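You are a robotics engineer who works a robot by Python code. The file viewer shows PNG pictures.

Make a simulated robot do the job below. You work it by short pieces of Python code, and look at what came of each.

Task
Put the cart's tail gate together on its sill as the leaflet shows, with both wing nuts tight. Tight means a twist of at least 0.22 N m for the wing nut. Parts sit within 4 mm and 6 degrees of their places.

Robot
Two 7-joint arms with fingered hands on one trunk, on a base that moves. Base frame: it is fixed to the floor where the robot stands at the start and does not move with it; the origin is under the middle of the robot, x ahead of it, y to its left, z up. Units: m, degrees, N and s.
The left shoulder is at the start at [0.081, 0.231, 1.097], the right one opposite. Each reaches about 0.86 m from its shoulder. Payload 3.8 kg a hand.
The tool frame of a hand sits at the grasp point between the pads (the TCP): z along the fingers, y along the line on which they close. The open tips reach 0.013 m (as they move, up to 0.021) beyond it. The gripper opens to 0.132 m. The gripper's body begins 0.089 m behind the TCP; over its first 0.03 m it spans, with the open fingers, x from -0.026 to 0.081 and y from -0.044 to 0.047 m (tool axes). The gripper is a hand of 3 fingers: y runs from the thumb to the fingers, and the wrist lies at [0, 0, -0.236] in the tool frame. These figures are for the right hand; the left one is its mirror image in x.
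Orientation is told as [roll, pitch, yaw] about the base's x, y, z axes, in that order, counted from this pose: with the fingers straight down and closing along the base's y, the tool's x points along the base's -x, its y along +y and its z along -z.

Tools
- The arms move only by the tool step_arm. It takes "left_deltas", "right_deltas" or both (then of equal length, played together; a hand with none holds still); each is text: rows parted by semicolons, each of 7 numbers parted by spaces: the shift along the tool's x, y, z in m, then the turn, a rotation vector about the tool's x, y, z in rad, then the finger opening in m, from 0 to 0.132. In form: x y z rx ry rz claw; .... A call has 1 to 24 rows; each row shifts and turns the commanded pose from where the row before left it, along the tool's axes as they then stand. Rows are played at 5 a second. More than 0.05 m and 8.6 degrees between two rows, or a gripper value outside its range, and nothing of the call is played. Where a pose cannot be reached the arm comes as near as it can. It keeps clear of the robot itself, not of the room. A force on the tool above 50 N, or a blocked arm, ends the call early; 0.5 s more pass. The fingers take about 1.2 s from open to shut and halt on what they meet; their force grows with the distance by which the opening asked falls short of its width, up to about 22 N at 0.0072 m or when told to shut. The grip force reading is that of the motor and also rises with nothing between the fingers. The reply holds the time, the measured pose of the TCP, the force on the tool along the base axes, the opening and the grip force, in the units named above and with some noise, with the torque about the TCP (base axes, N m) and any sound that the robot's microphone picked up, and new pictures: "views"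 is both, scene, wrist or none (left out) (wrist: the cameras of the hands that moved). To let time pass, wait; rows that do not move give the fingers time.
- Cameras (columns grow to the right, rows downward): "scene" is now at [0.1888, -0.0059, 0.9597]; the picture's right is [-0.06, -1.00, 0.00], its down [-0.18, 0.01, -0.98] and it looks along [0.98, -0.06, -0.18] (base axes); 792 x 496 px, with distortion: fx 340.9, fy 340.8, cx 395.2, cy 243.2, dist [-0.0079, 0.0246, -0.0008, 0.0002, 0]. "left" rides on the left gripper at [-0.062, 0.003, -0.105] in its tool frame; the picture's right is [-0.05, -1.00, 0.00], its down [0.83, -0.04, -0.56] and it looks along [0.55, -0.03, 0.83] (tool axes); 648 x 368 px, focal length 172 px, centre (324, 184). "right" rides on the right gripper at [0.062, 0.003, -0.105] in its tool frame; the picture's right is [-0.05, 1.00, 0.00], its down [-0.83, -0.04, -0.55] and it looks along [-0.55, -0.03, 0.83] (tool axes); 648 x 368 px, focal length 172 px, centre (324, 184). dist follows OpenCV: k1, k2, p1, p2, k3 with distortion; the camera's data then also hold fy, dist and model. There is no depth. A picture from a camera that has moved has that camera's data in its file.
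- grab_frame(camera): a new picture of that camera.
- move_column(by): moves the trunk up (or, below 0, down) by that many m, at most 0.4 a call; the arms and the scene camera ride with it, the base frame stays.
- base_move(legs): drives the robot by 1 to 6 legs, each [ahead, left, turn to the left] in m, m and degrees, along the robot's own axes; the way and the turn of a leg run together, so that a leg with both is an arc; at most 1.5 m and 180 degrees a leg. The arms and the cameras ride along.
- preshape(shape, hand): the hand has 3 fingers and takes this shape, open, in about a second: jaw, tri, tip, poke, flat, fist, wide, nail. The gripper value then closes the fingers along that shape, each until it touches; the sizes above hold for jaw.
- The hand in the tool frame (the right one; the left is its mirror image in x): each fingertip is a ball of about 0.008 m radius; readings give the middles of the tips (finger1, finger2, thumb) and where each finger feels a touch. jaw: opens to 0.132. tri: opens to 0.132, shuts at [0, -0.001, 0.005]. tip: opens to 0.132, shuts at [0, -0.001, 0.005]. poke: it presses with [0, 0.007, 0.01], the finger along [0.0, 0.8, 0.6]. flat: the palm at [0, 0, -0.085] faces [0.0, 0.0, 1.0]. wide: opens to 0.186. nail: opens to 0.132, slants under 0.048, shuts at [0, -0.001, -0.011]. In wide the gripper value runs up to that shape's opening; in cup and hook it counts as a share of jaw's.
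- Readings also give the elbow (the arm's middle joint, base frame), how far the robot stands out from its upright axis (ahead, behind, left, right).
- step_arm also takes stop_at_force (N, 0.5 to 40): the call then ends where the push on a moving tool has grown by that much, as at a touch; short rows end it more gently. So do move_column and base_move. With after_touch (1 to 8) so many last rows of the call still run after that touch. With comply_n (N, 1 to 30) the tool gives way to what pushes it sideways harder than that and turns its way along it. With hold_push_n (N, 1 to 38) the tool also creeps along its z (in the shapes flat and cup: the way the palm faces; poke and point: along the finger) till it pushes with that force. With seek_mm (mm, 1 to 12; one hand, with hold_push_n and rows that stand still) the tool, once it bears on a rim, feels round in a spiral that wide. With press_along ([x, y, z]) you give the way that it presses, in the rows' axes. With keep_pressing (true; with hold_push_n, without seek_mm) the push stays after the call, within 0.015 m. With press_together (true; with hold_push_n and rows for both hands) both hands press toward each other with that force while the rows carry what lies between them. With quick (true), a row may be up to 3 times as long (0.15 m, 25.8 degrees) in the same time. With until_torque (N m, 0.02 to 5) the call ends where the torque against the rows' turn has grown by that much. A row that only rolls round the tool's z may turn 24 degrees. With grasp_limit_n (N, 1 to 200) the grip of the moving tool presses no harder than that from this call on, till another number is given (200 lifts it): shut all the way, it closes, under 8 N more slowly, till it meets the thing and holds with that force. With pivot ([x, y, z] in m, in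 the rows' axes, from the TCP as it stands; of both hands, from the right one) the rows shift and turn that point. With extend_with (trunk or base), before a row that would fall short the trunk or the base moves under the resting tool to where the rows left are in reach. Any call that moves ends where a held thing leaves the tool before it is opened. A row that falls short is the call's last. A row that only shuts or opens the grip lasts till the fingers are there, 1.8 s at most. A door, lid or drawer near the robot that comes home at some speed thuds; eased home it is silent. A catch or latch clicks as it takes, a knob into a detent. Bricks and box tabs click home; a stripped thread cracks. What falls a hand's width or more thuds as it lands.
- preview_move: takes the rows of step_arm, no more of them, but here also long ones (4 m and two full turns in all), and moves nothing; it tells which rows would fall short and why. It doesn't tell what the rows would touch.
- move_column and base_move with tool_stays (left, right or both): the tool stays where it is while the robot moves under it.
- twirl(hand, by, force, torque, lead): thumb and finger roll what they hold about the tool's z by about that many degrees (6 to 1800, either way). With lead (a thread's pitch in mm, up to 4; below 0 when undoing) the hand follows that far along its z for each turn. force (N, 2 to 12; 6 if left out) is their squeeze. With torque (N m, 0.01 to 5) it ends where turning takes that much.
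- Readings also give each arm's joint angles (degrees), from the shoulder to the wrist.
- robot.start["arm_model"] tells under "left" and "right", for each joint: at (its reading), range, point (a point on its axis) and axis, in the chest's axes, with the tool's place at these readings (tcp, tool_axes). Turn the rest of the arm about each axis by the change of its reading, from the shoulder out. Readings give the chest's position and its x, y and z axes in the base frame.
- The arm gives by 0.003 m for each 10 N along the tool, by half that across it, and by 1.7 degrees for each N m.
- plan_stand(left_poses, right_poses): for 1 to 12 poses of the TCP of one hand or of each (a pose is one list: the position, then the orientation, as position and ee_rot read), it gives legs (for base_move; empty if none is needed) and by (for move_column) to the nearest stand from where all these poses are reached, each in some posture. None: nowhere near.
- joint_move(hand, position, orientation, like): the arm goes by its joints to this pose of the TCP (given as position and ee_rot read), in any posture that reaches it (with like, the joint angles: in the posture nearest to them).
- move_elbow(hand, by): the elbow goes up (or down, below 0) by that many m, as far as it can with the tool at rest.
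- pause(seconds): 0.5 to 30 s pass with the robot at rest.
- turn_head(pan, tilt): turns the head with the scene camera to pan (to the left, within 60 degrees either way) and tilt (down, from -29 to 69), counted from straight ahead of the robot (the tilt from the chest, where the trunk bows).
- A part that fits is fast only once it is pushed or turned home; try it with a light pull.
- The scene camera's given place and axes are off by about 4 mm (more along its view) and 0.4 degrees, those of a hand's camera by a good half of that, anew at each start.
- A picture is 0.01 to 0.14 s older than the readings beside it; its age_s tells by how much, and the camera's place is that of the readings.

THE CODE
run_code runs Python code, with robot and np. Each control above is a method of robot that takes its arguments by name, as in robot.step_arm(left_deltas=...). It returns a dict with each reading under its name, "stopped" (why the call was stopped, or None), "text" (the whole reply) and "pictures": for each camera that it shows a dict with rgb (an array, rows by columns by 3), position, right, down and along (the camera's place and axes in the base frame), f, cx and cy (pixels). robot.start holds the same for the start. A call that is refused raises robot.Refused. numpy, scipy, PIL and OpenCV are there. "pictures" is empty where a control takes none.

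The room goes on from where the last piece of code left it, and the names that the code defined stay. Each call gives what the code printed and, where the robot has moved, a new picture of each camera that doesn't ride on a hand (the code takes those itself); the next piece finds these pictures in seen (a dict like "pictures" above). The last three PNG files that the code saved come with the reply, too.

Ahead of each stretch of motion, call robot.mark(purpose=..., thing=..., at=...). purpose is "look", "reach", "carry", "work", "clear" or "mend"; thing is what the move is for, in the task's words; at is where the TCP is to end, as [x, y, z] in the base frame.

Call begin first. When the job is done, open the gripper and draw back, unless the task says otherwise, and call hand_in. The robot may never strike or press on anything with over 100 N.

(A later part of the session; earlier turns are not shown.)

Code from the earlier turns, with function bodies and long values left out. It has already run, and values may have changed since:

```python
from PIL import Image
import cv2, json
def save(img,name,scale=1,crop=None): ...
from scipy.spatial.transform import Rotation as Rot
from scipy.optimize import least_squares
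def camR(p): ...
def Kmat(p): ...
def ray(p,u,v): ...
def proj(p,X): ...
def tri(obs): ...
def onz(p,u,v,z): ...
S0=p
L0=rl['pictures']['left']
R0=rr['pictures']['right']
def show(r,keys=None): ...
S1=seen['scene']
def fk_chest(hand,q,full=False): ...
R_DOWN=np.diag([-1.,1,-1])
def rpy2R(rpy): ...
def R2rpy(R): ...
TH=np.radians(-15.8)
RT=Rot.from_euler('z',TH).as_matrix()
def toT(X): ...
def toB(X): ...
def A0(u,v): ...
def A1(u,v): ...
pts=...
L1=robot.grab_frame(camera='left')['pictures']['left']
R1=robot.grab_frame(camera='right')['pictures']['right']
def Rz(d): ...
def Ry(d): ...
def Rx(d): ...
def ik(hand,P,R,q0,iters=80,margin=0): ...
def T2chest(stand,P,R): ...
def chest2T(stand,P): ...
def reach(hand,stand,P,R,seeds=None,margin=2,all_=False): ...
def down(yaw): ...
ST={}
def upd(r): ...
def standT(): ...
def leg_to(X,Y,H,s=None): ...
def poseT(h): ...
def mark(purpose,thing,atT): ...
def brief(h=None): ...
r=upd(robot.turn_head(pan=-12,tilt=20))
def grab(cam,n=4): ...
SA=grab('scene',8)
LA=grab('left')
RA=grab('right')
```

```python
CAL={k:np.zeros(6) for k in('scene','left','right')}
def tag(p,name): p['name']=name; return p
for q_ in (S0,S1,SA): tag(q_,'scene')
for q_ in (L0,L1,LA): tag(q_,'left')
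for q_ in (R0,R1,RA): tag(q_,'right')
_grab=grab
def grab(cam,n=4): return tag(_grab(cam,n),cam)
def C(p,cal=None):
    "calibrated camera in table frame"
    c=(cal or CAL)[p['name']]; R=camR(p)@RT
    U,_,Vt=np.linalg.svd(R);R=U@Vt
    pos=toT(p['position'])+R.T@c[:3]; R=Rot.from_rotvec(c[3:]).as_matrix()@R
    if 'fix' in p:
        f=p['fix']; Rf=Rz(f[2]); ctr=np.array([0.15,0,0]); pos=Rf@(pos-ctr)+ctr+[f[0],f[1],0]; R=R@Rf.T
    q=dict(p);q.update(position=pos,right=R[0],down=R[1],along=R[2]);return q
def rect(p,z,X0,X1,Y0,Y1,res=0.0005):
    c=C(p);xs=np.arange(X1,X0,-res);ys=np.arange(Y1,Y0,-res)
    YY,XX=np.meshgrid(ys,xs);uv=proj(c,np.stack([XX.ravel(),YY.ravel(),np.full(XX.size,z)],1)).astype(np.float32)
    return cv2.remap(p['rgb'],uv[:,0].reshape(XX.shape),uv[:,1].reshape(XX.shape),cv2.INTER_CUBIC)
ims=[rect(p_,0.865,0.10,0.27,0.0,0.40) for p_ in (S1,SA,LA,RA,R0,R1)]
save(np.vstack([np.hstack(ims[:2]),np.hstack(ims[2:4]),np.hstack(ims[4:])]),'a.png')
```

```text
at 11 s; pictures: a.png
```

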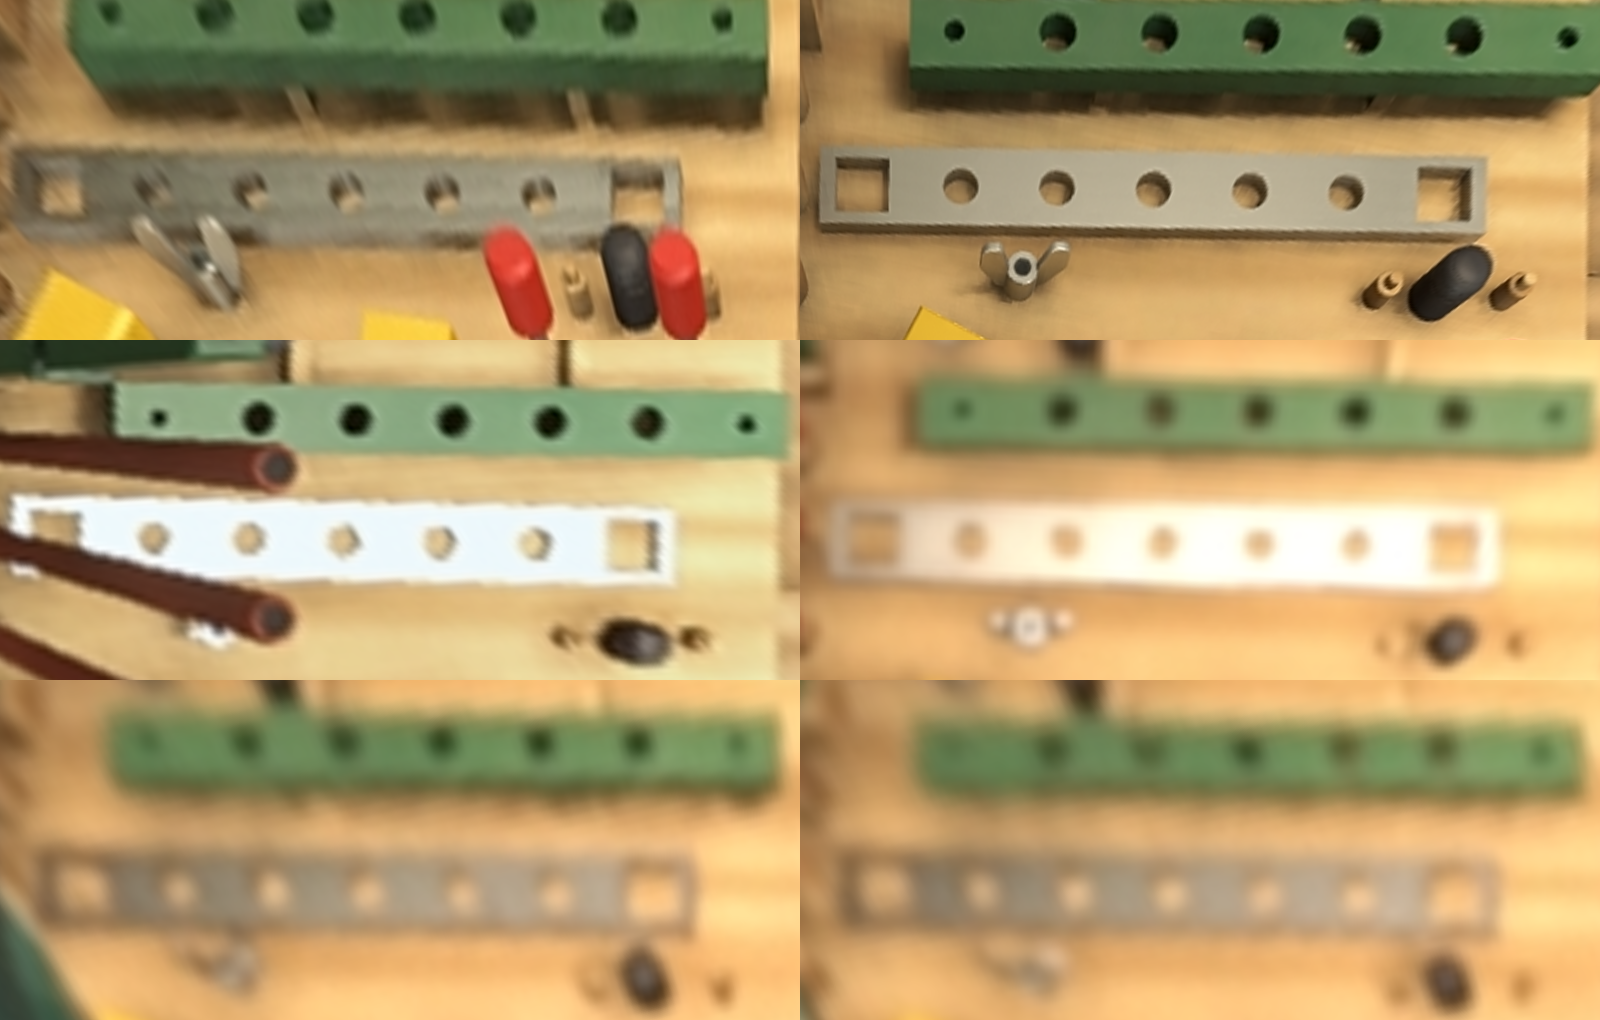

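```python
from PIL import ImageDraw
def view(p,box,scale,name=None,pts=None,lines=None,gamma=1.0,grid=10):
    x0,y0,x1,y1=[int(v) for v in box]
    H,W=p['rgb'].shape[:2]
    M=np.array([[1/scale,0,x0],[0,1/scale,y0]],float)   # out pixel (i,j) -> image (x0+i/scale, y0+j/scale)
    im=cv2.warpAffine(p['rgb'],M,(int((x1-x0)*scale),int((y1-y0)*scale)),flags=cv2.INTER_CUBIC|cv2.WARP_INVERSE_MAP)
    if gamma!=1: im=(255*(im/255.)**gamma).astype(np.uint8)
    I=Image.fromarray(im);d=ImageDraw.Draw(I)
    if grid:
        for x in range((x0//grid+1)*grid,x1,grid): d.line([((x-x0)*scale,0),((x-x0)*scale,6)],fill=(0,255,255)); d.text(((x-x0)*scale+2,6),str(x),fill=(0,255,255))
        for y in range((y0//grid+1)*grid,y1,grid): d.line([(0,(y-y0)*scale),(6,(y-y0)*scale)],fill=(0,255,255)); d.text((8,(y-y0)*scale-5),str(y),fill=(0,255,255))
    c=C(p)
    if pts is not None:
        for u,v in (proj(c,pts)-[x0,y0])*scale: d.line([(u-5,v),(u+5,v)],fill=(255,0,255));d.line([(u,v-5),(u,v+5)],fill=(255,0,255))
    for L in (lines or []):
        uv=(proj(c,L)-[x0,y0])*scale; d.line([tuple(a) for a in uv],fill=(255,0,255),width=1)
    if name: I.save(name)
    return np.array(I)
def around(p,X,half,scale,**k):
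    u,v=proj(C(p),X)[0]; hw,hh=(half,half) if np.isscalar(half) else half
    return view(p,(int(u)-hw,int(v)-hh,int(u)+hw,int(v)+hh),scale,**k)
def stack(ims,name,vert=False):
    if vert:
        w=max(i.shape[1] for i in ims); o=np.vstack([np.pad(i,((0,4),(0,w-i.shape[1]),(0,0))) for i in ims])
    else:
        h=max(i.shape[0] for i in ims); o=np.hstack([np.pad(i,((0,h-i.shape[0]),(0,4),(0,0))) for i in ims])
    if name: Image.fromarray(o).save(name)
    return o
view(LA,(390,0,540,170),8,'a.png')
view(RA,(350,90,410,230),8,'b.png')
view(SA,(0,100,270,160),5,'c.png')
```

```text
at 11 s; pictures: a.png, b.png, c.png
```

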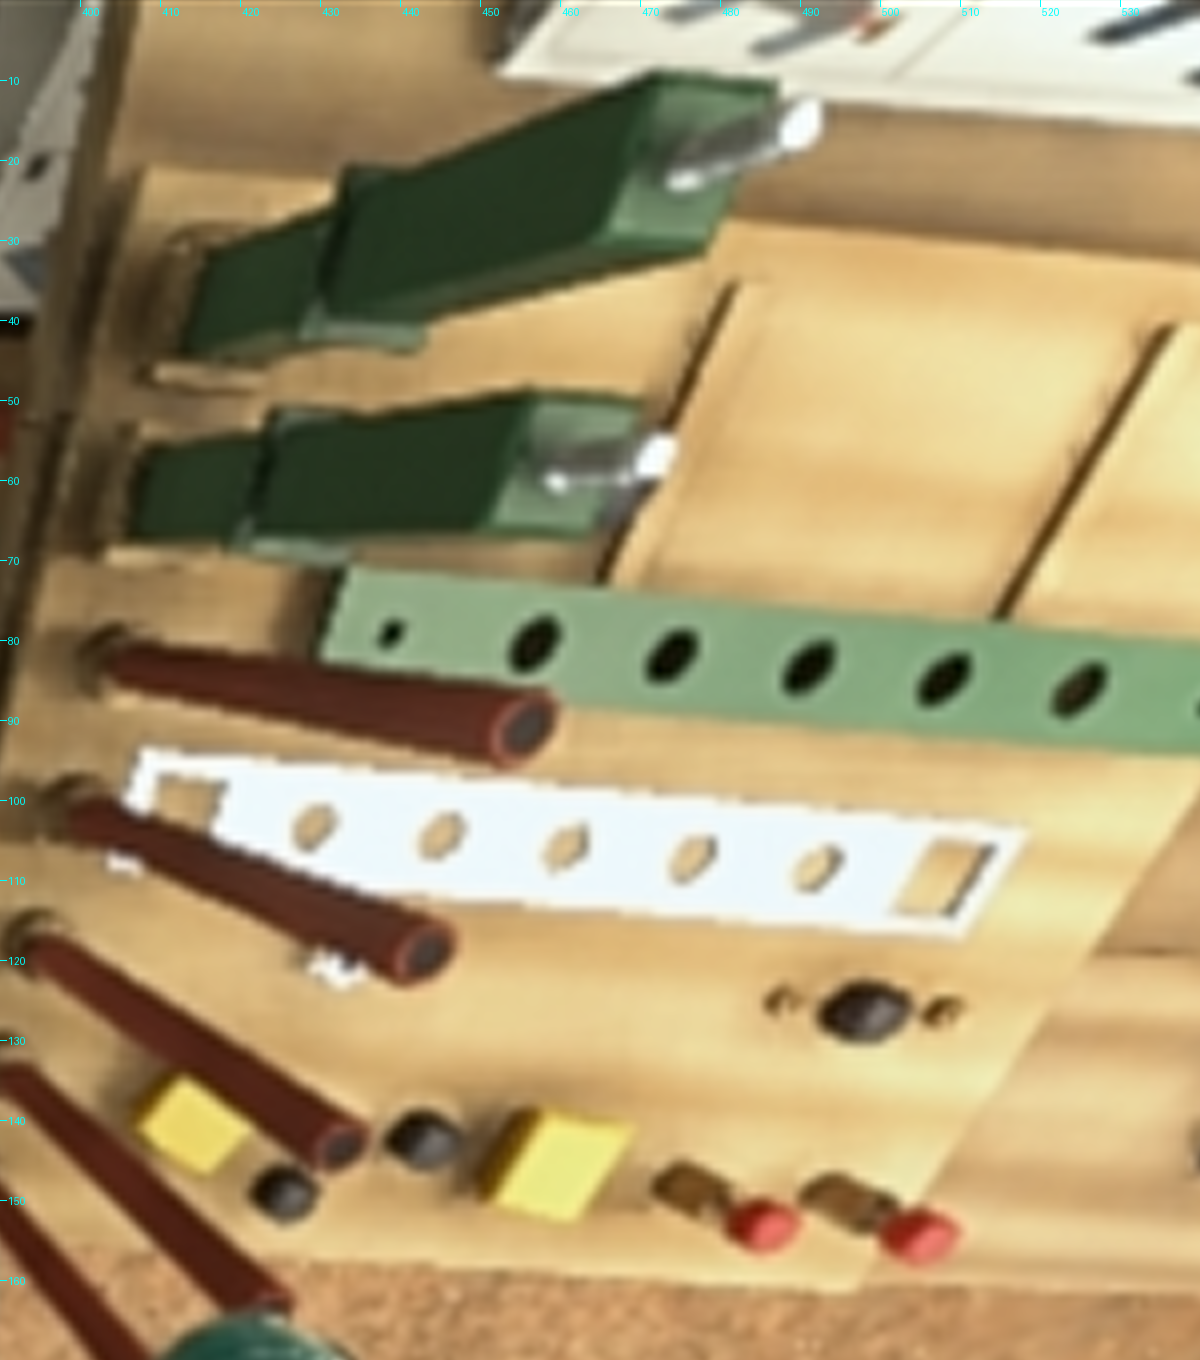

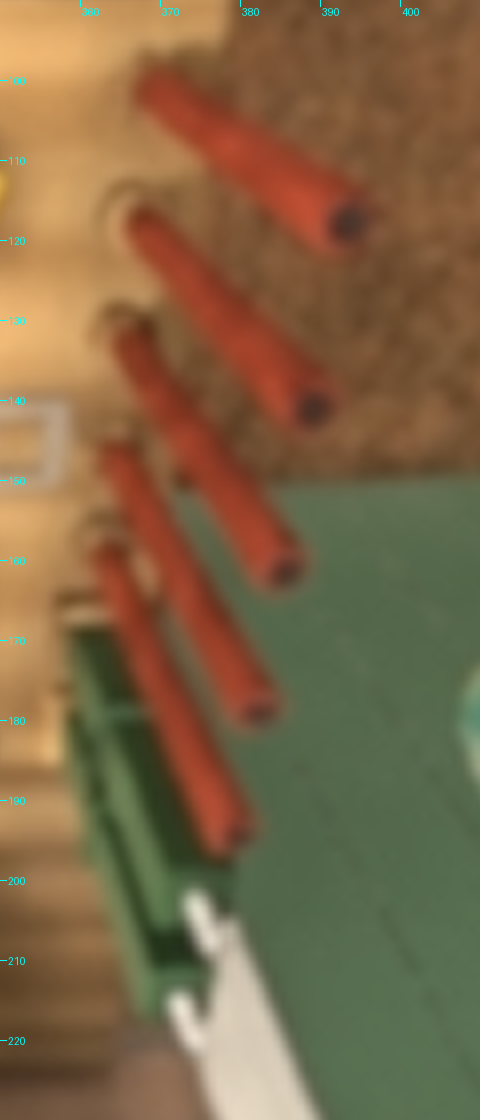

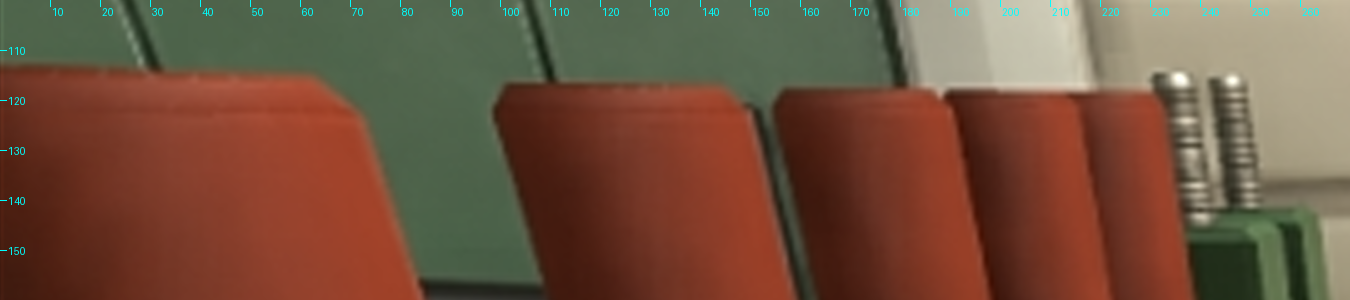

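```python
OBS=[]  # (name,pic,u,v,sigma)
def addrect(p,names,cr,sig):
    for n,(c_,r_) in zip(names,cr):
        u,v=proj(C(p),[0.27-r_*0.0005,0.40-c_*0.0005,0.865])[0]; OBS.append((n,p,u,v,sig))
sh=['s%d'%i for i in range(5)];rh=['r%d'%i for i in range(7)]
addrect(S1,sh,[(153,189),(250,190),(346,192),(442,194),(539,196)],0.5)
addrect(SA,sh,[(161,186),(257,188),(353,189),(449,190),(545,192)],0.3)
addrect(LA,sh,[(154,198),(249,199),(344,201),(440,202),(535,203)],0.3)
addrect(RA,sh,[(170,200),(267,202),(363,202),(459,203),(556,205)],0.3)
addrect(R0,sh,[(179,208),(273,210),(368,211),(461,213),(556,214)],0.4)
addrect(R1,sh,[(182,209),(276,211),(370,212),(464,214),(558,215)],0.4)
addrect(S1,rh,[(109,13),(215,15),(315,16),(417,16),(518,18),(619,18),(722,19)],0.4)
addrect(SA,rh,[(154,30),(257,32),(359,33),(460,34),(562,35),(664,36),(768,37)],0.3)
addrect(LA,rh,[(159,77),(259,78),(356,80),(454,81),(550,82),(647,83),(747,84)],0.3)
addrect(RA,rh,[(162,69),(262,70),(360,71),(458,72),(556,72),(655,73),(755,74)],0.3)
addrect(R0,rh,[(148,60),(247,62),(344,62),(441,63),(539,63),(637,64),(737,65)],0.4)
addrect(R1,rh,[(153,67),(252,69),(350,70),(448,71),(546,71),(642,71),(741,72)],0.4)
for k in ['bar1','bar2','bar3','bar4','bar5','stud1','stud2']:
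    for p_,u,v in pts[k]: OBS.append((k,p_,u-0.375,v-0.375,0.5))
for k,(u,v) in dict(bar5=(525,727),bar4=(424,950),bar3=(341,1144),stud1=(655,455),stud2=(801,121)).items(): OBS.append((k,LA,390+u/8,v/8,0.3))
for k,(u,v) in dict(bar1=(347,221),bar2=(312,409),bar3=(284,571),bar4=(258,711),bar5=(237,834),stud1=(212,945),stud2=(195,1041)).items(): OBS.append((k,RA,350+u/8,90+v/8,0.3 if k[0]=='b' else 0.7))
for k,(u,v) in dict(bar2=(617,86),bar3=(858,89),stud1=(1172,73),stud2=(1227,75)).items(): OBS.append((k,SA,u/5,100+v/5,1.0 if k[0]=='b' else 0.3))
PTS={}
def BA(verbose=True,free=('scene','left','right')):
    names=sorted({o[0] for o in OBS}); names=[n for n in names if sum(o[0]==n for o in OBS)>1]
    X0=np.array([tri([(C(o[1]),o[2],o[3]) for o in OBS if o[0]==n])[0] for n in names])
    pics={id(o[1]):o[1] for o in OBS}
    grp={i:[o for o in OBS if id(o[1])==i and o[0] in names] for i in pics}
    sg={'scene':[.003,.003,.005,.006,.006,.006],'left':[.002,.002,.003,.004,.004,.004],'right':[.002,.002,.003,.004,.004,.004]}
    def f(x,split=False):
        cal={k:x[6*i:6*i+6] for i,k in enumerate(CAL)}; X=x[18:].reshape(-1,3); res=[]
        for i,os_ in grp.items():
            if not os_: continue
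            uv=proj(C(pics[i],cal),X[[names.index(o[0]) for o in os_]])
            e=(uv-[[o[2],o[3]] for o in os_])
            if split: print(pics[i]['name'],len(os_),'rms',np.sqrt((e**2).mean()).round(2),'mean',e.mean(0).round(2),[o[0] for o,ee in zip(os_,e) if np.abs(ee).max()>3*o[4]])
            res.append((e/np.array([o[4] for o in os_])[:,None]).ravel())
        for k in cal: res.append(cal[k]/sg[k])
        return np.concatenate(res)
    s=least_squares(f,np.r_[np.concatenate(list(CAL.values())),X0.ravel()],loss='soft_l1',x_scale=0.001)
    for i,k in enumerate(CAL): CAL[k]=s.x[6*i:6*i+6]
    for n,X in zip(names,s.x[18:].reshape(-1,3)): PTS[n]=X
    if verbose:
        f(s.x,True); sd=np.sqrt(np.diag(np.linalg.inv(s.jac.T@s.jac)))
        for i,k in enumerate(CAL): print(k,CAL[k][:3]*1000,np.degrees(CAL[k][3:]),'sd',(sd[6*i:6*i+3]*1000).round(1),np.degrees(sd[6*i+3:6*i+6]).round(2))
BA()
for k,v in PTS.items(): print(k,v)
```

```text
scene 19 rms 0.43 mean [-0.02 -0.31] []
scene 16 rms 0.11 mean [0.03 0.01] []
left 17 rms 0.08 mean [ 0. -0.] []
right 19 rms 0.31 mean [0.05 0.04] []
right 12 rms 0.19 mean [ 0.   -0.02] []
right 12 rms 0.23 mean [0.05 0.21] []
scene 7 rms 0.69 mean [-0.08  0.94] []
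scene [3.1512 1.3403 0.6592] [-0.0082 -0.2028  0.1175] sd [2.9 2.2 2.2] [0.08 0.13 0.11]
left [ 6.0559 -2.1115 -1.69  ] [-0.0153 -0.1018 -0.1152] sd [2.8 2.4 2.2] [0.15 0.12 0.16]
right [-4.1806  0.9925  2.3649] [ 0.2972 -0.4672 -0.4082] sd [3.  1.8 2.2] [0.17 0.18 0.11]
bar1 [0.0372 0.4059 1.0825]
bar2 [0.0833 0.4057 1.0822]
bar3 [0.1294 0.4053 1.0823]
bar4 [0.1752 0.4046 1.0819]
bar5 [0.2203 0.4038 1.0826]
r0 [0.2344 0.3192 0.8765]
r1 [0.234  0.2705 0.8762]
r2 [0.233  0.2226 0.8766]
r3 [0.2327 0.1748 0.8765]
r4 [0.232  0.127  0.8766]
r5 [0.2312 0.0791 0.8768]
r6 [0.2305 0.0302 0.877 ]
s0 [0.1742 0.3152 0.8653]
s1 [0.1735 0.2675 0.8651]
s2 [0.1727 0.2199 0.8653]
s3 [0.172  0.1723 0.8655]
s4 [0.1713 0.1243 0.8653]
stud1 [0.2661 0.4033 1.0859]
stud2 [0.3121 0.4028 1.0861]
at 11 s; pictures: none, as the robot has not moved
```

```python
from scipy.spatial.transform import Slerp, RotationSpline
from scipy.interpolate import CubicSpline, PchipInterpolator
CMD={}
def sync(h=None):
    for k in ([h] if h else ['left','right']): CMD[k]=poseT(k)
sync()
GW={'left':0.132,'right':0.132}
def pitched(h,pitch,yaw=0):
    "camera on the far/upper side, fingers pitched forward from straight down, heading yaw"
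    return Rz(yaw)@Ry(-pitch)@(R_DOWN if h=='left' else Rz(180)@R_DOWN)
def sample(h,wps,n=None,v=0.04,w=7.0,ease=True,start=None):
    "wps: list of (P,R or None,grip or None); smooth path through them"
    P0,R0_=start or CMD[h]; Ps=[np.array(P0)];Rs=[R0_];gs=[GW[h]]
    for wp in wps:
        wp=list(wp)+[None]*(3-len(wp))
        Ps.append(np.array(wp[0],float) if wp[0] is not None else Ps[-1]);Rs.append(wp[1] if wp[1] is not None else Rs[-1]);gs.append(wp[2] if wp[2] is not None else gs[-1])
    d=[max(np.linalg.norm(Ps[i+1]-Ps[i])/v,np.degrees(Rot.from_matrix(Rs[i].T@Rs[i+1]).magnitude())/w,1e-3) for i in range(len(wps))]
    s=np.r_[0,np.cumsum(d)]; fp=PchipInterpolator(s,np.array(Ps)); fr=Slerp(s,Rot.from_matrix(np.array(Rs)))
    def gen(n):
        t=np.arange(1,n+1)/n
        if ease and n>3:
            a=min(0.3,2.0/n); vel=np.minimum(1,np.minimum((np.arange(n)+0.5)/n/a+0.15,(n-np.arange(n)-0.5)/n/a+0.15)); t=np.cumsum(vel)/vel.sum()
        t=np.clip(t*s[-1],0,s[-1]); return [(fp(x),fr(x).as_matrix(),float(np.interp(x,s,gs))) for x in t]
    if n: return gen(n)
    n=max(1,int(np.ceil(s[-1]-1e-6)))
    while True:
        o=gen(n); pr=[(P0,R0_)]+[(a,b) for a,b,c in o]
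        if all(np.linalg.norm(pr[i+1][0]-pr[i][0])<min(0.049,v*1.3) and np.degrees(Rot.from_matrix(pr[i][1].T@pr[i+1][1]).magnitude())<8.5 for i in range(n)): return o
        n+=1
def torows(h,seq,start=None):
    P,R=start or CMD[h]; rows=[]
    for P2,R2,g in seq:
        rows.append(' '.join('%.5f'%x for x in np.r_[R.T@(P2-P),Rot.from_matrix(R.T@R2).as_rotvec(),np.clip(g,0,0.132)])); P,R=P2,R2
    return '; '.join(rows)
def preview(h,wps,start=None):
    seq=[]
    R=CMD[h][1]
    for wp in wps:
        R=wp[1] if len(wp)>1 and wp[1] is not None else R; seq.append((np.array(wp[0],float),R,GW[h]))
    t=robot.preview_move(**{h+'_deltas':torows(h,seq)})['text']; print(t); return t
def play(seqs,quiet=False,**kw):
    n=max(len(s) for s in seqs.values())
    for h in seqs: seqs[h]=list(seqs[h])+[seqs[h][-1]]*(n-len(seqs[h]))
    k=int(np.ceil(n/24)); m=int(np.ceil(n/k))
    for i in range(0,n,m):
        r=upd(robot.step_arm(**{h+'_deltas':torows(h,s[i:i+m]) for h,s in seqs.items()},**kw))
        for h,s in seqs.items():
            P,R,g=s[i:i+m][-1]; CMD[h]=(np.array(P),R);GW[h]=g
            if r['stopped'] or any(x in kw for x in('hold_push_n','comply_n')): sync(h)
        extra=[l for l in r['text'].split('\n') if not any(l.startswith(x) for x in('left_p','left_e','left_f','left_g','left_s','left_j','right_p','right_e','right_f','right_g','right_s','right_j','time_s','trunk tr','robot x','stands','chest','head pan','stops so'))]
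        if extra: print(' | '.join(extra))
        if r['stopped']: break
    if not quiet:
        for h in seqs:
            brief(h); P,R=poseT(h); print('   err mm',(P-CMD[h][0])*1000,'deg',np.degrees(Rot.from_matrix(R@CMD[h][1].T).as_rotvec()))
    return r
def go(h,wps,v=0.04,w=7.0,hold=0,ease=True,**kw):
    s=sample(h,wps,v=v,w=w,ease=ease); return play({h:s+[s[-1]]*hold},**kw)
def go2(wl,wr,v=0.04,w=7.0,hold=0,**kw):
    n=max(len(sample('left',wl,v=v,w=w)),len(sample('right',wr,v=v,w=w)))
    a,b=sample('left',wl,n=n,v=v,w=w),sample('right',wr,n=n,v=v,w=w)
    return play({'left':a+[a[-1]]*hold,'right':b+[b[-1]]*hold},**kw)
print(np.std([robot.grab_frame(camera='left')['pictures']['left']['position'] for i in range(6)],0))
Rr=pitched('right',30);Rl=pitched('left',30)
preview('right',[((0.12,0.33,1.25),pitched('right',15,-90)),((0.22,0.403,1.14),Rr),((0.266,0.403,1.04),Rr),((0.266,0.403,1.10),Rr),((0.2,0.22,1.17),Rr)])
preview('right',[((0.12,0.33,1.25),pitched('right',15,90)),((0.22,0.403,1.14),Rr),((0.266,0.403,1.04),Rr),((0.266,0.403,1.10),Rr),((0.2,0.22,1.17),Rr)])
preview('left',[((0.27,0.403,1.14),Rl),((0.312,0.403,1.04),Rl),((0.312,0.403,1.10),Rl),((0.25,0.52,1.17),Rl)])
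```

```text
[0. 0. 0.]
right hand would fall short: row 2, 3, 4, 5 (row 2: joint 7 at its end (1 is at the shoulder); short by 0.028 m and 15.0 degrees; another posture of the arm reaches the last pose; with extend_with the robot looks for a place from which the rows are in reach)
right fingertips at the last pose, as now bent (base frame): [[0.746, 0.009, 1.171], [0.726, 0.014, 1.159], [0.776, 0.155, 1.166]]
every row is in reach
right fingertips at the last pose, as now bent (base frame): [[0.746, 0.009, 1.171], [0.726, 0.014, 1.159], [0.776, 0.155, 1.166]]
every row is in reach
left fingertips at the last pose, as now bent (base frame): [[0.914, 0.425, 1.172], [0.894, 0.431, 1.16], [0.863, 0.285, 1.166]]
at 11 s; pictures: scene
```

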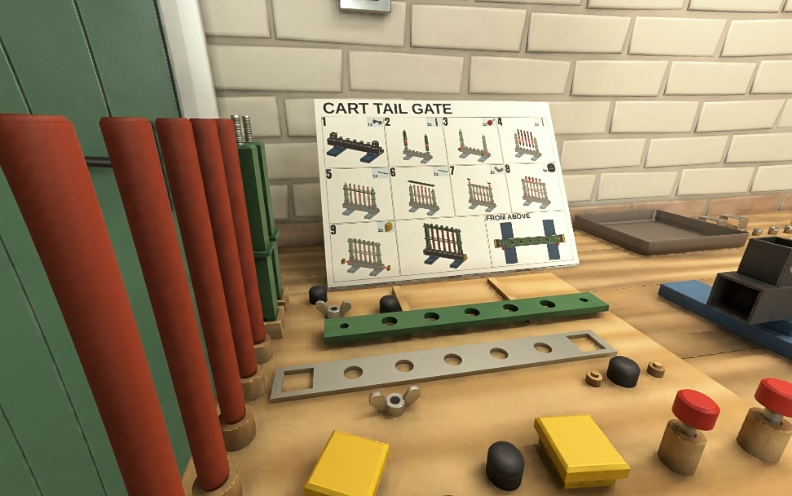

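```python
mark('reach','post',[0.266,0.403,1.04])
r=go('right',[((0.12,0.33,1.26),pitched('right',15,90),0.09),((0.266,0.403,1.125),Rr,0.06)],w=8)
RB=grab('right');SB=grab('scene',1)
def box(c,sx,sy,z0,z1,yaw=0):
    q=np.array([[-1,-1],[1,-1],[1,1],[-1,1],[-1,-1]])*[sx/2,sy/2]@Rz(yaw)[:2,:2].T+np.array(c[:2])
    return [np.c_[q,[z0]*5],np.c_[q,[z1]*5]]+[np.array([[*a,z0],[*a,z1]]) for a in q[:4]]
view(RB,(0,0,648,368),2,'a.png',grid=50)
around(RB,PTS['stud1'],(70,100),6,name='b.png',pts=[PTS[k] for k in PTS],lines=box(PTS['stud1'],.025,.025,1.061,1.061)+box(PTS['stud2'],.025,.025,1.061,1.061))
```

```text
right joints allow a turn about the tool's z of: [10.0, -340.0]
t 16.2 stopped None stand [-0.2821  0.3479  0.3   ]
right [0.2668 0.4044 1.1245] rpy [   0.2   29.8 -179.7] z [ 0.497  -0.0009 -0.8678] F [0.0145 0.3159 1.1   ] M [-0.0205  0.0358  0.04  ] w 0.0599 g 0.1 q [ 140.   26. -116.   81.  112.  -56.  164.]
   err mm [ 0.7649  1.4144 -0.5   ] deg [-0.1739  0.1995  0.2003]
at 16 s; pictures: scene, a.png, b.png
```

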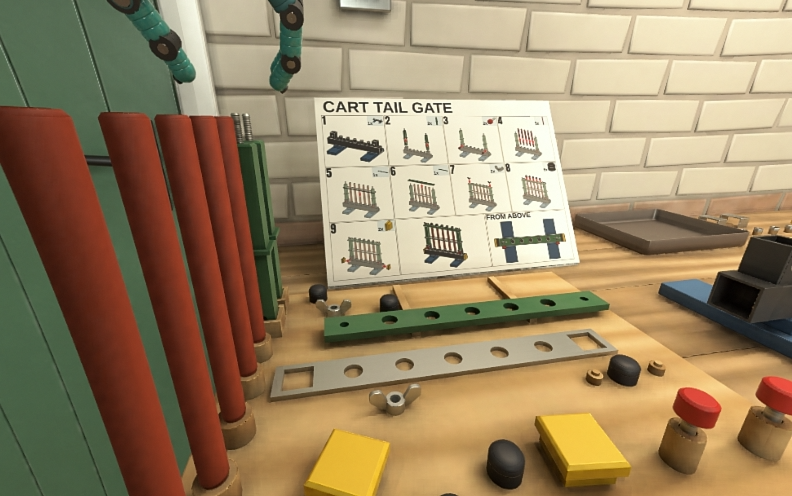

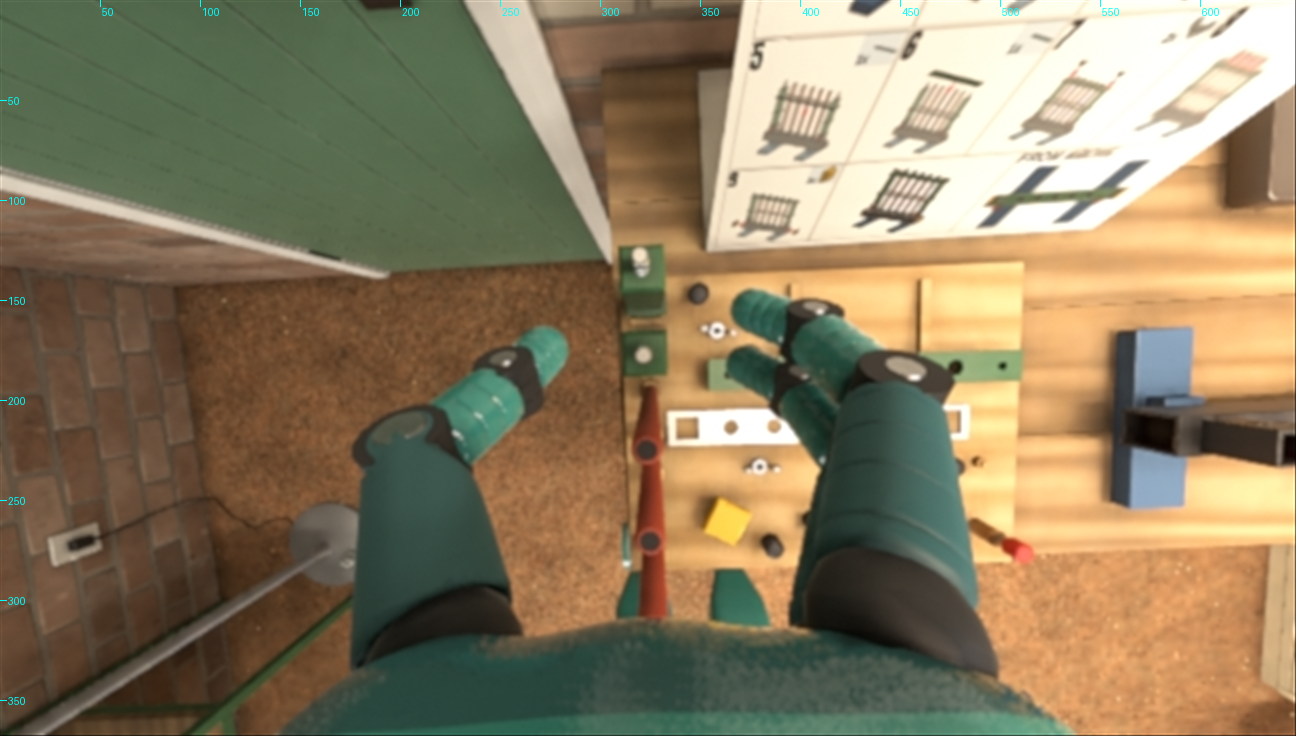

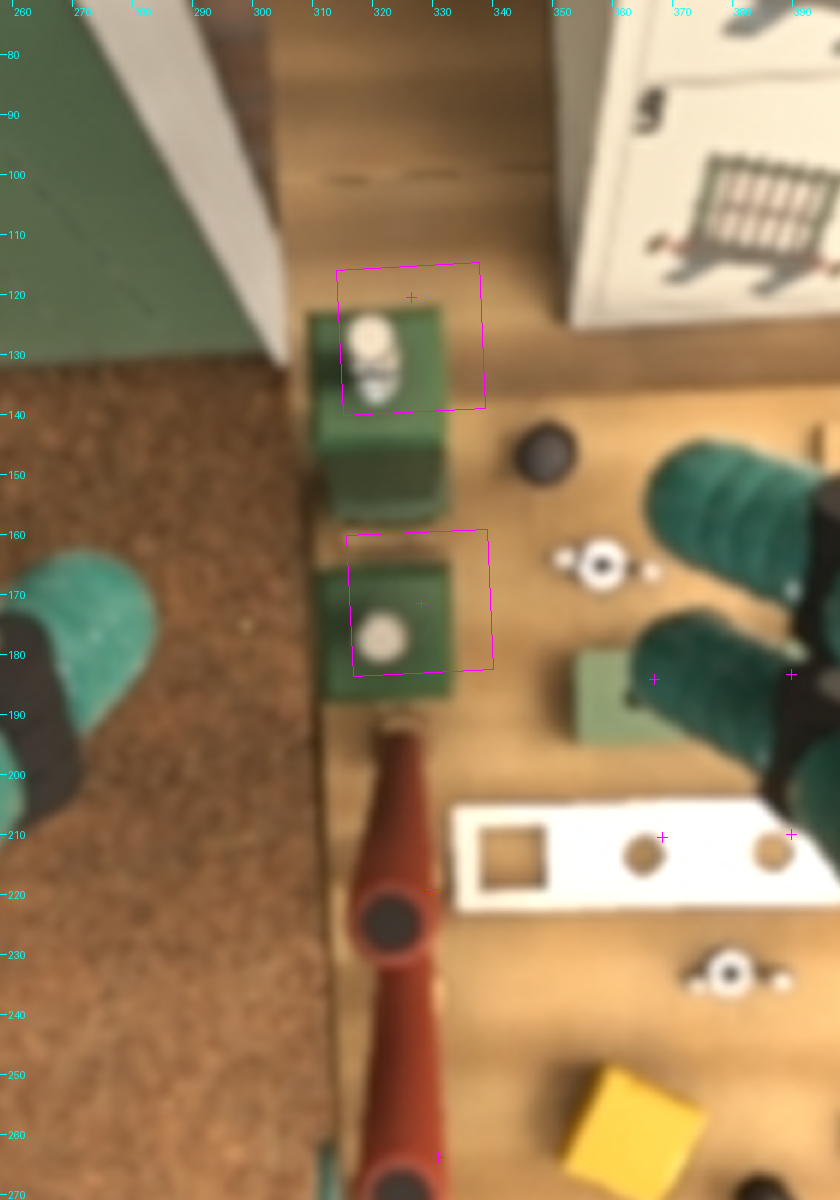

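```python
def gray(p,ch=None):
    im=p['rgb'].astype(np.float32)
    return im if ch is None else im@np.array(ch,np.float32)
def bil(im,uv):
    uv=np.asarray(uv,np.float32); sh=uv.shape[:-1]
    o=cv2.remap(im,uv[...,0].reshape(1,-1),uv[...,1].reshape(1,-1),cv2.INTER_CUBIC,borderMode=cv2.BORDER_REPLICATE)
    return o.reshape(sh+((3,) if im.ndim==3 else ()))
def edge_search(im,uv,nrm,rng=3.0,sign=0):
    "offset along the normal of the strongest colour edge"
    s=np.arange(-rng-0.5,rng+0.51,0.25); tg=np.c_[-nrm[:,1],nrm[:,0]]
    prof=sum(bil(im,uv[:,None,:]+s[None,:,None]*nrm[:,None,:]+k*tg[:,None,:]) for k in(-0.7,0,0.7))/3
    g=prof[:,4:]-prof[:,:-4]; g=np.linalg.norm(g,axis=2) if g.ndim==3 else (np.abs(g) if sign==0 else sign*g)
    ss=s[2:-2]; i=np.clip(g.argmax(1),1,len(ss)-2); k=np.arange(len(i))
    a,b,c=g[k,i-1],g[k,i],g[k,i+1]; den=a-2*b+c; off=np.where(den<-1e-6,0.5*(a-c)/np.minimum(den,-1e-6),0)
    return ss[i]+0.25*np.clip(off,-1,1),b
def circ(c,r,n=32,axis=2,a0=0,a1=360):
    t=np.radians(np.linspace(a0,a1,n)); o=np.zeros((n,3)); i,j=[(1,2),(2,0),(0,1)][axis]
    o[:,i]=r*np.cos(t);o[:,j]=r*np.sin(t); return o+np.array(c)
def circfit(p,X,r,uv0=None,rng=2.0,axis=2):
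    c=C(p); ctr=proj(c,X)[0]; sh=proj(c,circ(X,r,33,axis))[:-1]-ctr; u=np.array(uv0 if uv0 is not None else ctr,float); sc=1.
    tg=np.roll(sh,-1,0)-np.roll(sh,1,0); nr=np.c_[tg[:,1],-tg[:,0]]; nr/=np.linalg.norm(nr,axis=1)[:,None]; nr*=np.sign((nr*sh).sum(1))[:,None]
    im=gray(p)
    for it in range(4):
        d,w=edge_search(im,u+sc*sh,nr,rng if it<2 else 1.25); A=np.c_[nr,(nr*sh).sum(1)]
        x=least_squares(lambda x:(A@x-d),np.zeros(3),loss='soft_l1',f_scale=0.2).x; u=u+x[:2]; sc+=x[2]
    return u,sc*r,np.std(A@x-d)
for k,uv,rad in [('stud1',(321.5,177.2),.0038),('bar5',(323.2,224.7),.005),('bar4',(325,270.5),.005),('s0',(365.2,213.5),.0088),('s1',(386.7,212.8),.0088),('r5',(477.5,183.5),.0088),('r6',(501,183),.005)]:
    u,rr_,e=circfit(RB,PTS[k],rad,uv,1.5); print(k,u,rr_,e); OBS.append((k,RB,u[0],u[1],0.3))
OBS.append(('stud2',RB,319.7,126.8,0.4))
BA()
for k,v in PTS.items(): print(k,v)
```

```text
stud1 [321.5154 177.3225] 0.0034768094761889958 0.07121353450815938
bar5 [323.2722 225.0072] 0.004789219778720358 0.265809797376297
bar4 [324.9678 270.535 ] 0.00474710419255389 0.08397230620337792
s0 [365.2366 213.5198] 0.00734763151571951 0.08076697533564238
s1 [386.9833 212.8409] 0.0075321535230071434 0.48987463878138227
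r5 [477.6334 183.3812] 0.006954680466505702 0.16714902539481102
r6 [501.0972 182.6564] 0.003213495234075285 0.11730332345451343
scene 19 rms 0.5 mean [-0.02 -0.38] ['bar1']
scene 16 rms 0.12 mean [0.04 0.  ] []
left 17 rms 0.11 mean [0.01 0.01] []
right 19 rms 0.4 mean [0.03 0.05] []
right 12 rms 0.18 mean [0.01 0.05] []
right 12 rms 0.26 mean [0.1  0.28] []
scene 7 rms 0.89 mean [-0.11  1.19] ['bar2', 'bar3']
right 8 rms 0.14 mean [ 0.02 -0.04] []
scene [ 1.6752  5.5218 -2.2551] [-0.0773 -0.1154  0.0292] sd [0.6 1.5 1.4] [0.07 0.05 0.06]
left [ 2.1601 -0.5425 -1.1329] [ 0.0242 -0.0117 -0.0416] sd [1.1 1.6 1.7] [0.12 0.08 0.11]
right [-0.4405 -2.713   3.2974] [ 0.3014 -0.3665 -0.3634] sd [0.4 0.9 2. ] [0.1  0.06 0.07]
bar1 [0.0345 0.4088 1.0806]
bar2 [0.0807 0.4087 1.0796]
bar3 [0.1267 0.4081 1.0799]
bar4 [0.1721 0.4074 1.0802]
bar5 [0.2181 0.4068 1.0803]
r0 [0.2322 0.3221 0.8731]
r1 [0.2318 0.2732 0.8728]
r2 [0.2308 0.2252 0.8732]
r3 [0.2305 0.1772 0.8731]
r4 [0.2298 0.1292 0.8731]
r5 [0.2291 0.0811 0.8733]
r6 [0.2284 0.0322 0.8735]
s0 [0.1715 0.3181 0.862 ]
s1 [0.1708 0.2702 0.8618]
s2 [0.1702 0.2224 0.8618]
s3 [0.1695 0.1746 0.862 ]
s4 [0.1688 0.1265 0.8617]
stud1 [0.2644 0.4063 1.0836]
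stud2 [0.3105 0.4058 1.0839]
at 16 s; pictures: none, as the robot has not moved
```

```python
OBS[:]=[o for o in OBS if not(o[1] is S0 and o[0].startswith('bar'))]
BA()
for k in('stud1','stud2','s0','r0'):print(k,PTS[k])
def tips(h):
    P,R=poseT(h); return np.array(ST[h+'_fingertips'])@R.T+P
def ball(p,X,r=0.008):
    d=X-C(p)['position'];d/=np.linalg.norm(d);a=np.cross(d,[0.3,0.5,0.8]);a/=np.linalg.norm(a);b=np.cross(d,a);t=np.linspace(0,2*np.pi,40)
    return X+r*(np.outer(np.cos(t),a)+np.outer(np.sin(t),b))
print(ST['right_fingertips'])
view(SB,(130,10,330,150),6,'a.png',lines=[ball(SB,x) for x in tips('right')],pts=[PTS['stud1'],PTS['stud2']])
view(RB,(230,130,420,220),6,'b.png',lines=[ball(RB,x) for x in tips('right')]+box(PTS['stud1'],.024,.024,1.058,1.058))
```

```text
scene 19 rms 0.29 mean [ 0.   -0.06] []
scene 16 rms 0.12 mean [0.02 0.04] []
left 17 rms 0.12 mean [-0.    0.01] []
right 19 rms 0.42 mean [0.02 0.06] []
right 12 rms 0.18 mean [0.04 0.04] []
right 12 rms 0.26 mean [0.12 0.27] []
scene 2 rms 1.18 mean [-0.03  1.67] ['stud1', 'stud2']
right 8 rms 0.14 mean [ 0.02 -0.04] []
scene [ 2.0816  4.1298 -3.9508] [-0.1687 -0.0927 -0.0344] sd [0.6 1.5 1.3] [0.07 0.05 0.07]
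left [ 2.0427  0.9706 -2.7   ] [-0.0029  0.0097 -0.11  ] sd [1.1 1.6 1.8] [0.12 0.08 0.11]
right [-0.5201 -2.0651  1.0747] [ 0.3052 -0.3753 -0.3768] sd [0.5 0.9 1.9] [0.1  0.06 0.07]
stud1 [0.2639 0.4064 1.0862]
stud2 [0.3099 0.4058 1.0865]
s0 [0.1709 0.3182 0.8643]
r0 [0.2317 0.3221 0.8755]
[[0.0121, 0.0384, 0.005], [-0.0117, 0.0384, 0.005], [-0.0005, -0.0392, 0.0039]]
at 16 s; pictures: a.png, b.png
```

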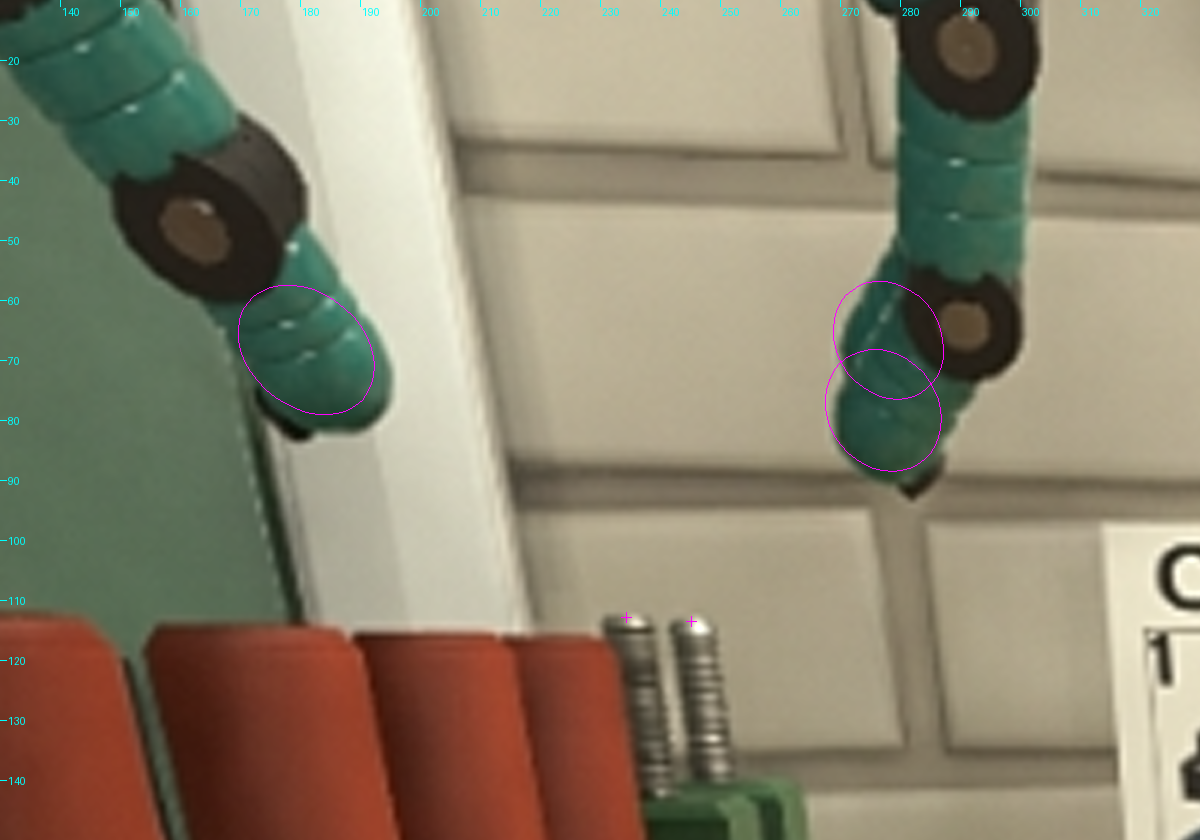

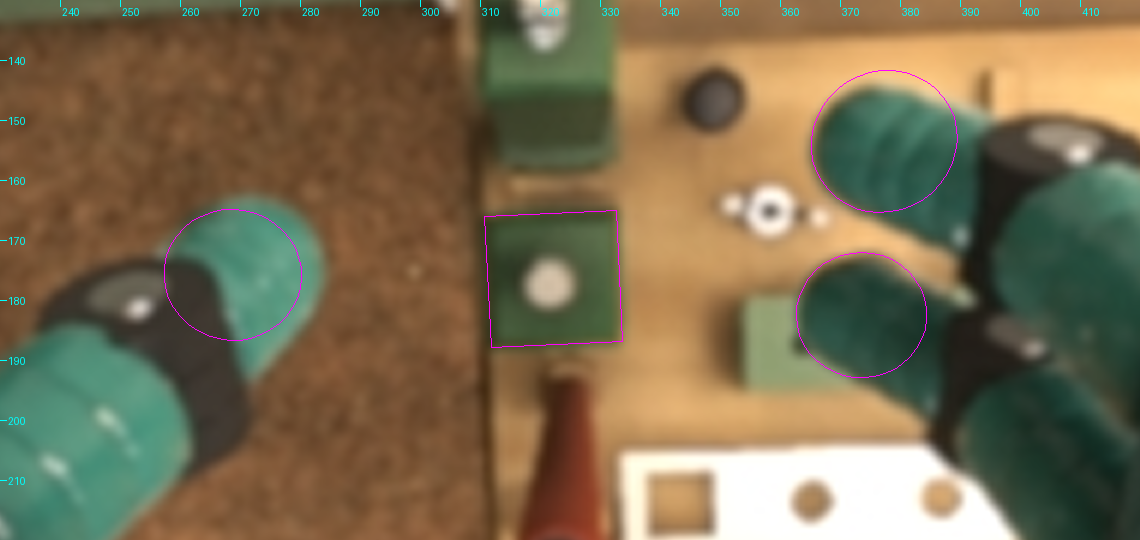

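```python
OBS[:]=[o for o in OBS if not(o[1] is S0)]
BA(False); print(PTS['stud1'],PTS['stud2'])
sync('right'); Rr=pitched('right',30,-0.7)
g1=np.array([PTS['stud1'][0]-0.0025,PTS['stud1'][1],1.038])
r=go('right',[((g1[0],g1[1],1.09),Rr,0.055),(g1,Rr,0.046)],v=0.02)
RC=grab('right',1); view(RC,(220,100,430,260),5,'a.png',lines=box(PTS['stud1'],.024,.024,1.059,1.059))
```

```text
[0.2638 0.4064 1.0868] [0.3098 0.4059 1.0872]
right joints allow a turn about the tool's z of: [20.0, -350.0]
t 17.7 stopped None stand [-0.282  0.348  0.3  ]
right [0.2621 0.4059 1.038 ] rpy [  0.2  29.8 179.6] z [ 0.4969 -0.007  -0.8678] F [ 0.6046  0.0671 -0.3   ] M [-0.0123  0.0069  0.    ] w 0.0465 g 0.2 q [ 141.   18. -130.   86.  115.  -40.  172.]
   err mm [ 0.8039 -0.5479  0.    ] deg [-0.1715  0.2017  0.2003]
at 18 s; pictures: scene, a.png
```

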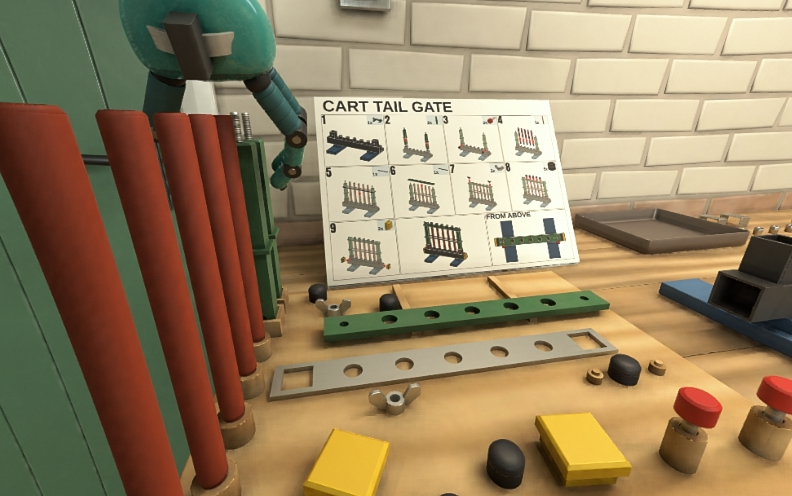

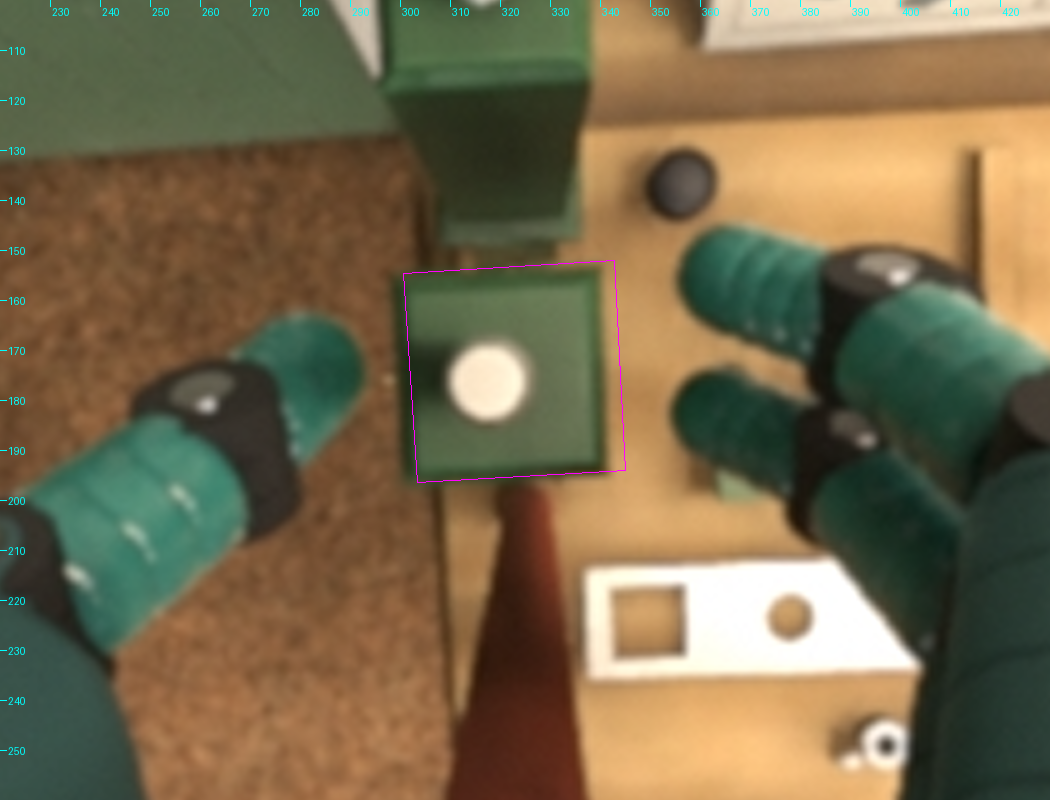

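```python
u,rr_,e=circfit(RC,PTS['stud1'],.0036,(317.5,176.3));print(u,rr_,e);OBS.append(('stud1',RC,u[0],u[1],0.3))
u,rr_,e=circfit(RC,PTS['s0'],.0075,(378,223.4));print(u,rr_,e);OBS.append(('s0',RC,u[0],u[1],0.3))
BA();print(PTS['stud1'],PTS['stud2'])
def grip(h,w,dP=None,n=1,**kw):
    P,R=CMD[h]; P=P+(0 if dP is None else np.array(dP))
    seq=([(P,R,GW[h])] if dP is not None else [])+[(P,R,w)]*n
    r=play({h:seq},**kw); print('   tips',ST[h+'_fingertips'],{k:v for k,v in r.items() if 'touch' in k}); return r
r=grip('right',0.0,dP=(0,0.0018,0))
print(r['text'])
RC2=grab('right',1); view(RC2,(220,100,430,260),5,'a.png',lines=box(PTS['stud1'],.024,.024,1.059,1.059))
```

```text
[317.3899 176.3947] 0.0030368411816626604 0.09130549706755332
[377.9948 223.4473] 0.00784810881562821 0.08796822528015177
scene 19 rms 0.26 mean [0.03 0.01] []
scene 16 rms 0.15 mean [0.03 0.02] []
left 17 rms 0.14 mean [0.   0.01] []
right 19 rms 0.46 mean [0.02 0.08] []
right 12 rms 0.18 mean [0.04 0.  ] []
right 12 rms 0.25 mean [0.16 0.23] []
right 8 rms 0.47 mean [-0.36  0.02] ['stud1']
right 2 rms 0.76 mean [ 1.01 -0.05] ['s0']
scene [ 1.7963  3.8935 -4.6421] [-0.2357 -0.1186  0.0116] sd [0.6 1.5 1.4] [0.08 0.05 0.08]
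left [ 1.2173  1.418  -3.7156] [ 0.0207 -0.0216 -0.1211] sd [1.1 1.8 1.8] [0.12 0.09 0.12]
right [ 0.2653 -2.4297  0.0598] [ 0.3723 -0.2963 -0.3671] sd [0.5 0.9 2. ] [0.09 0.06 0.07]
[0.2641 0.4071 1.0869] [0.3101 0.4061 1.0872]
right_touch: [[0.0109, 0.0138, 0.0055], [-0.012, 0.0137, 0.0054], [-0.0002, -0.011, 0.0048]] | right joints allow a turn about the tool's z of: [20.0, -350.0]
t 19.3 stopped None stand [-0.2821  0.3479  0.3   ]
right [0.2615 0.4073 1.0372] rpy [  0.2  29.8 179.6] z [ 0.4969 -0.007  -0.8678] F [0.5501 0.2596 0.7   ] M [-0.0138 -0.0247  0.01  ] w 0.0226 g 22.0 q [ 141.   17. -129.   85.  115.  -41.  172.]
   err mm [ 0.203 -0.959 -0.8  ] deg [-0.1715  0.2017  0.2003]
   tips [[0.0117, 0.0198, 0.0046], [-0.0118, 0.0196, 0.005], [0.0002, -0.0165, 0.0031]] {'right_touch': [[0.0109, 0.0138, 0.0055], [-0.012, 0.0137, 0.0054], [-0.0002, -0.011, 0.0048]]}
time_s: 19.3
left_position: [0.8368, 0.4853, 1.3024]
left_ee_rot: [-0.2, -0.2, -15.5]
left_ft_force: [0.1, 0.2, 0.2]
left_ft_torque: [0.04, -0.02, -0.01]
left_gripper_width: 0.1318
left_grip_force: 0.0
left_shape: jaw
left_fingertips: [[-0.0118, 0.0734, 0.0045], [0.012, 0.0742, 0.0052], [-0.0001, -0.0753, 0.0038]]
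left_joint angles: [131.4, 67.0, -87.6, 69.6, -60.7, 115.1, -55.2]
left_elbow: [0.6482, 0.6726, 1.3973]
right_position: [0.8635, 0.2467, 1.0372]
right_ee_rot: [0.2, 29.8, 163.8]
right_ft_force: [0.6, 0.1, 0.7]
right_ft_torque: [-0.02, -0.02, 0.01]
right_gripper_width: 0.0226
right_grip_force: 22.0
right_shape: jaw
right_fingertips: [[0.0117, 0.0198, 0.0046], [-0.0118, 0.0196, 0.005], [0.0002, -0.0165, 0.0031]]
right_touch: [[0.0109, 0.0138, 0.0055], [-0.012, 0.0137, 0.0054], [-0.0002, -0.011, 0.0048]]
right_joint angles: [141.2, 17.3, -129.4, 85.2, 115.0, -40.8, 171.6]
right_elbow: [0.5446, 0.1357, 1.4042]
right joints allow a turn about the tool's z of: [20.0, -350.0]
trunk travel left (down, up): [-0.481, 0.001]
robot x, y, heading: [0.3243, 0.3376, -15.5]
stands out: [0.568, 0.28, 0.477, 0.306]
chest position: [0.3112, 0.3454, 1.1825]
chest axes: [[0.9553, -0.2646, -0.1319], [0.2669, 0.9637, 0.0], [0.1271, -0.0352, 0.9913]]
head pan, tilt: [-12.1, 19.9]
stops so far: 1
at 19 s; pictures: scene, a.png
```

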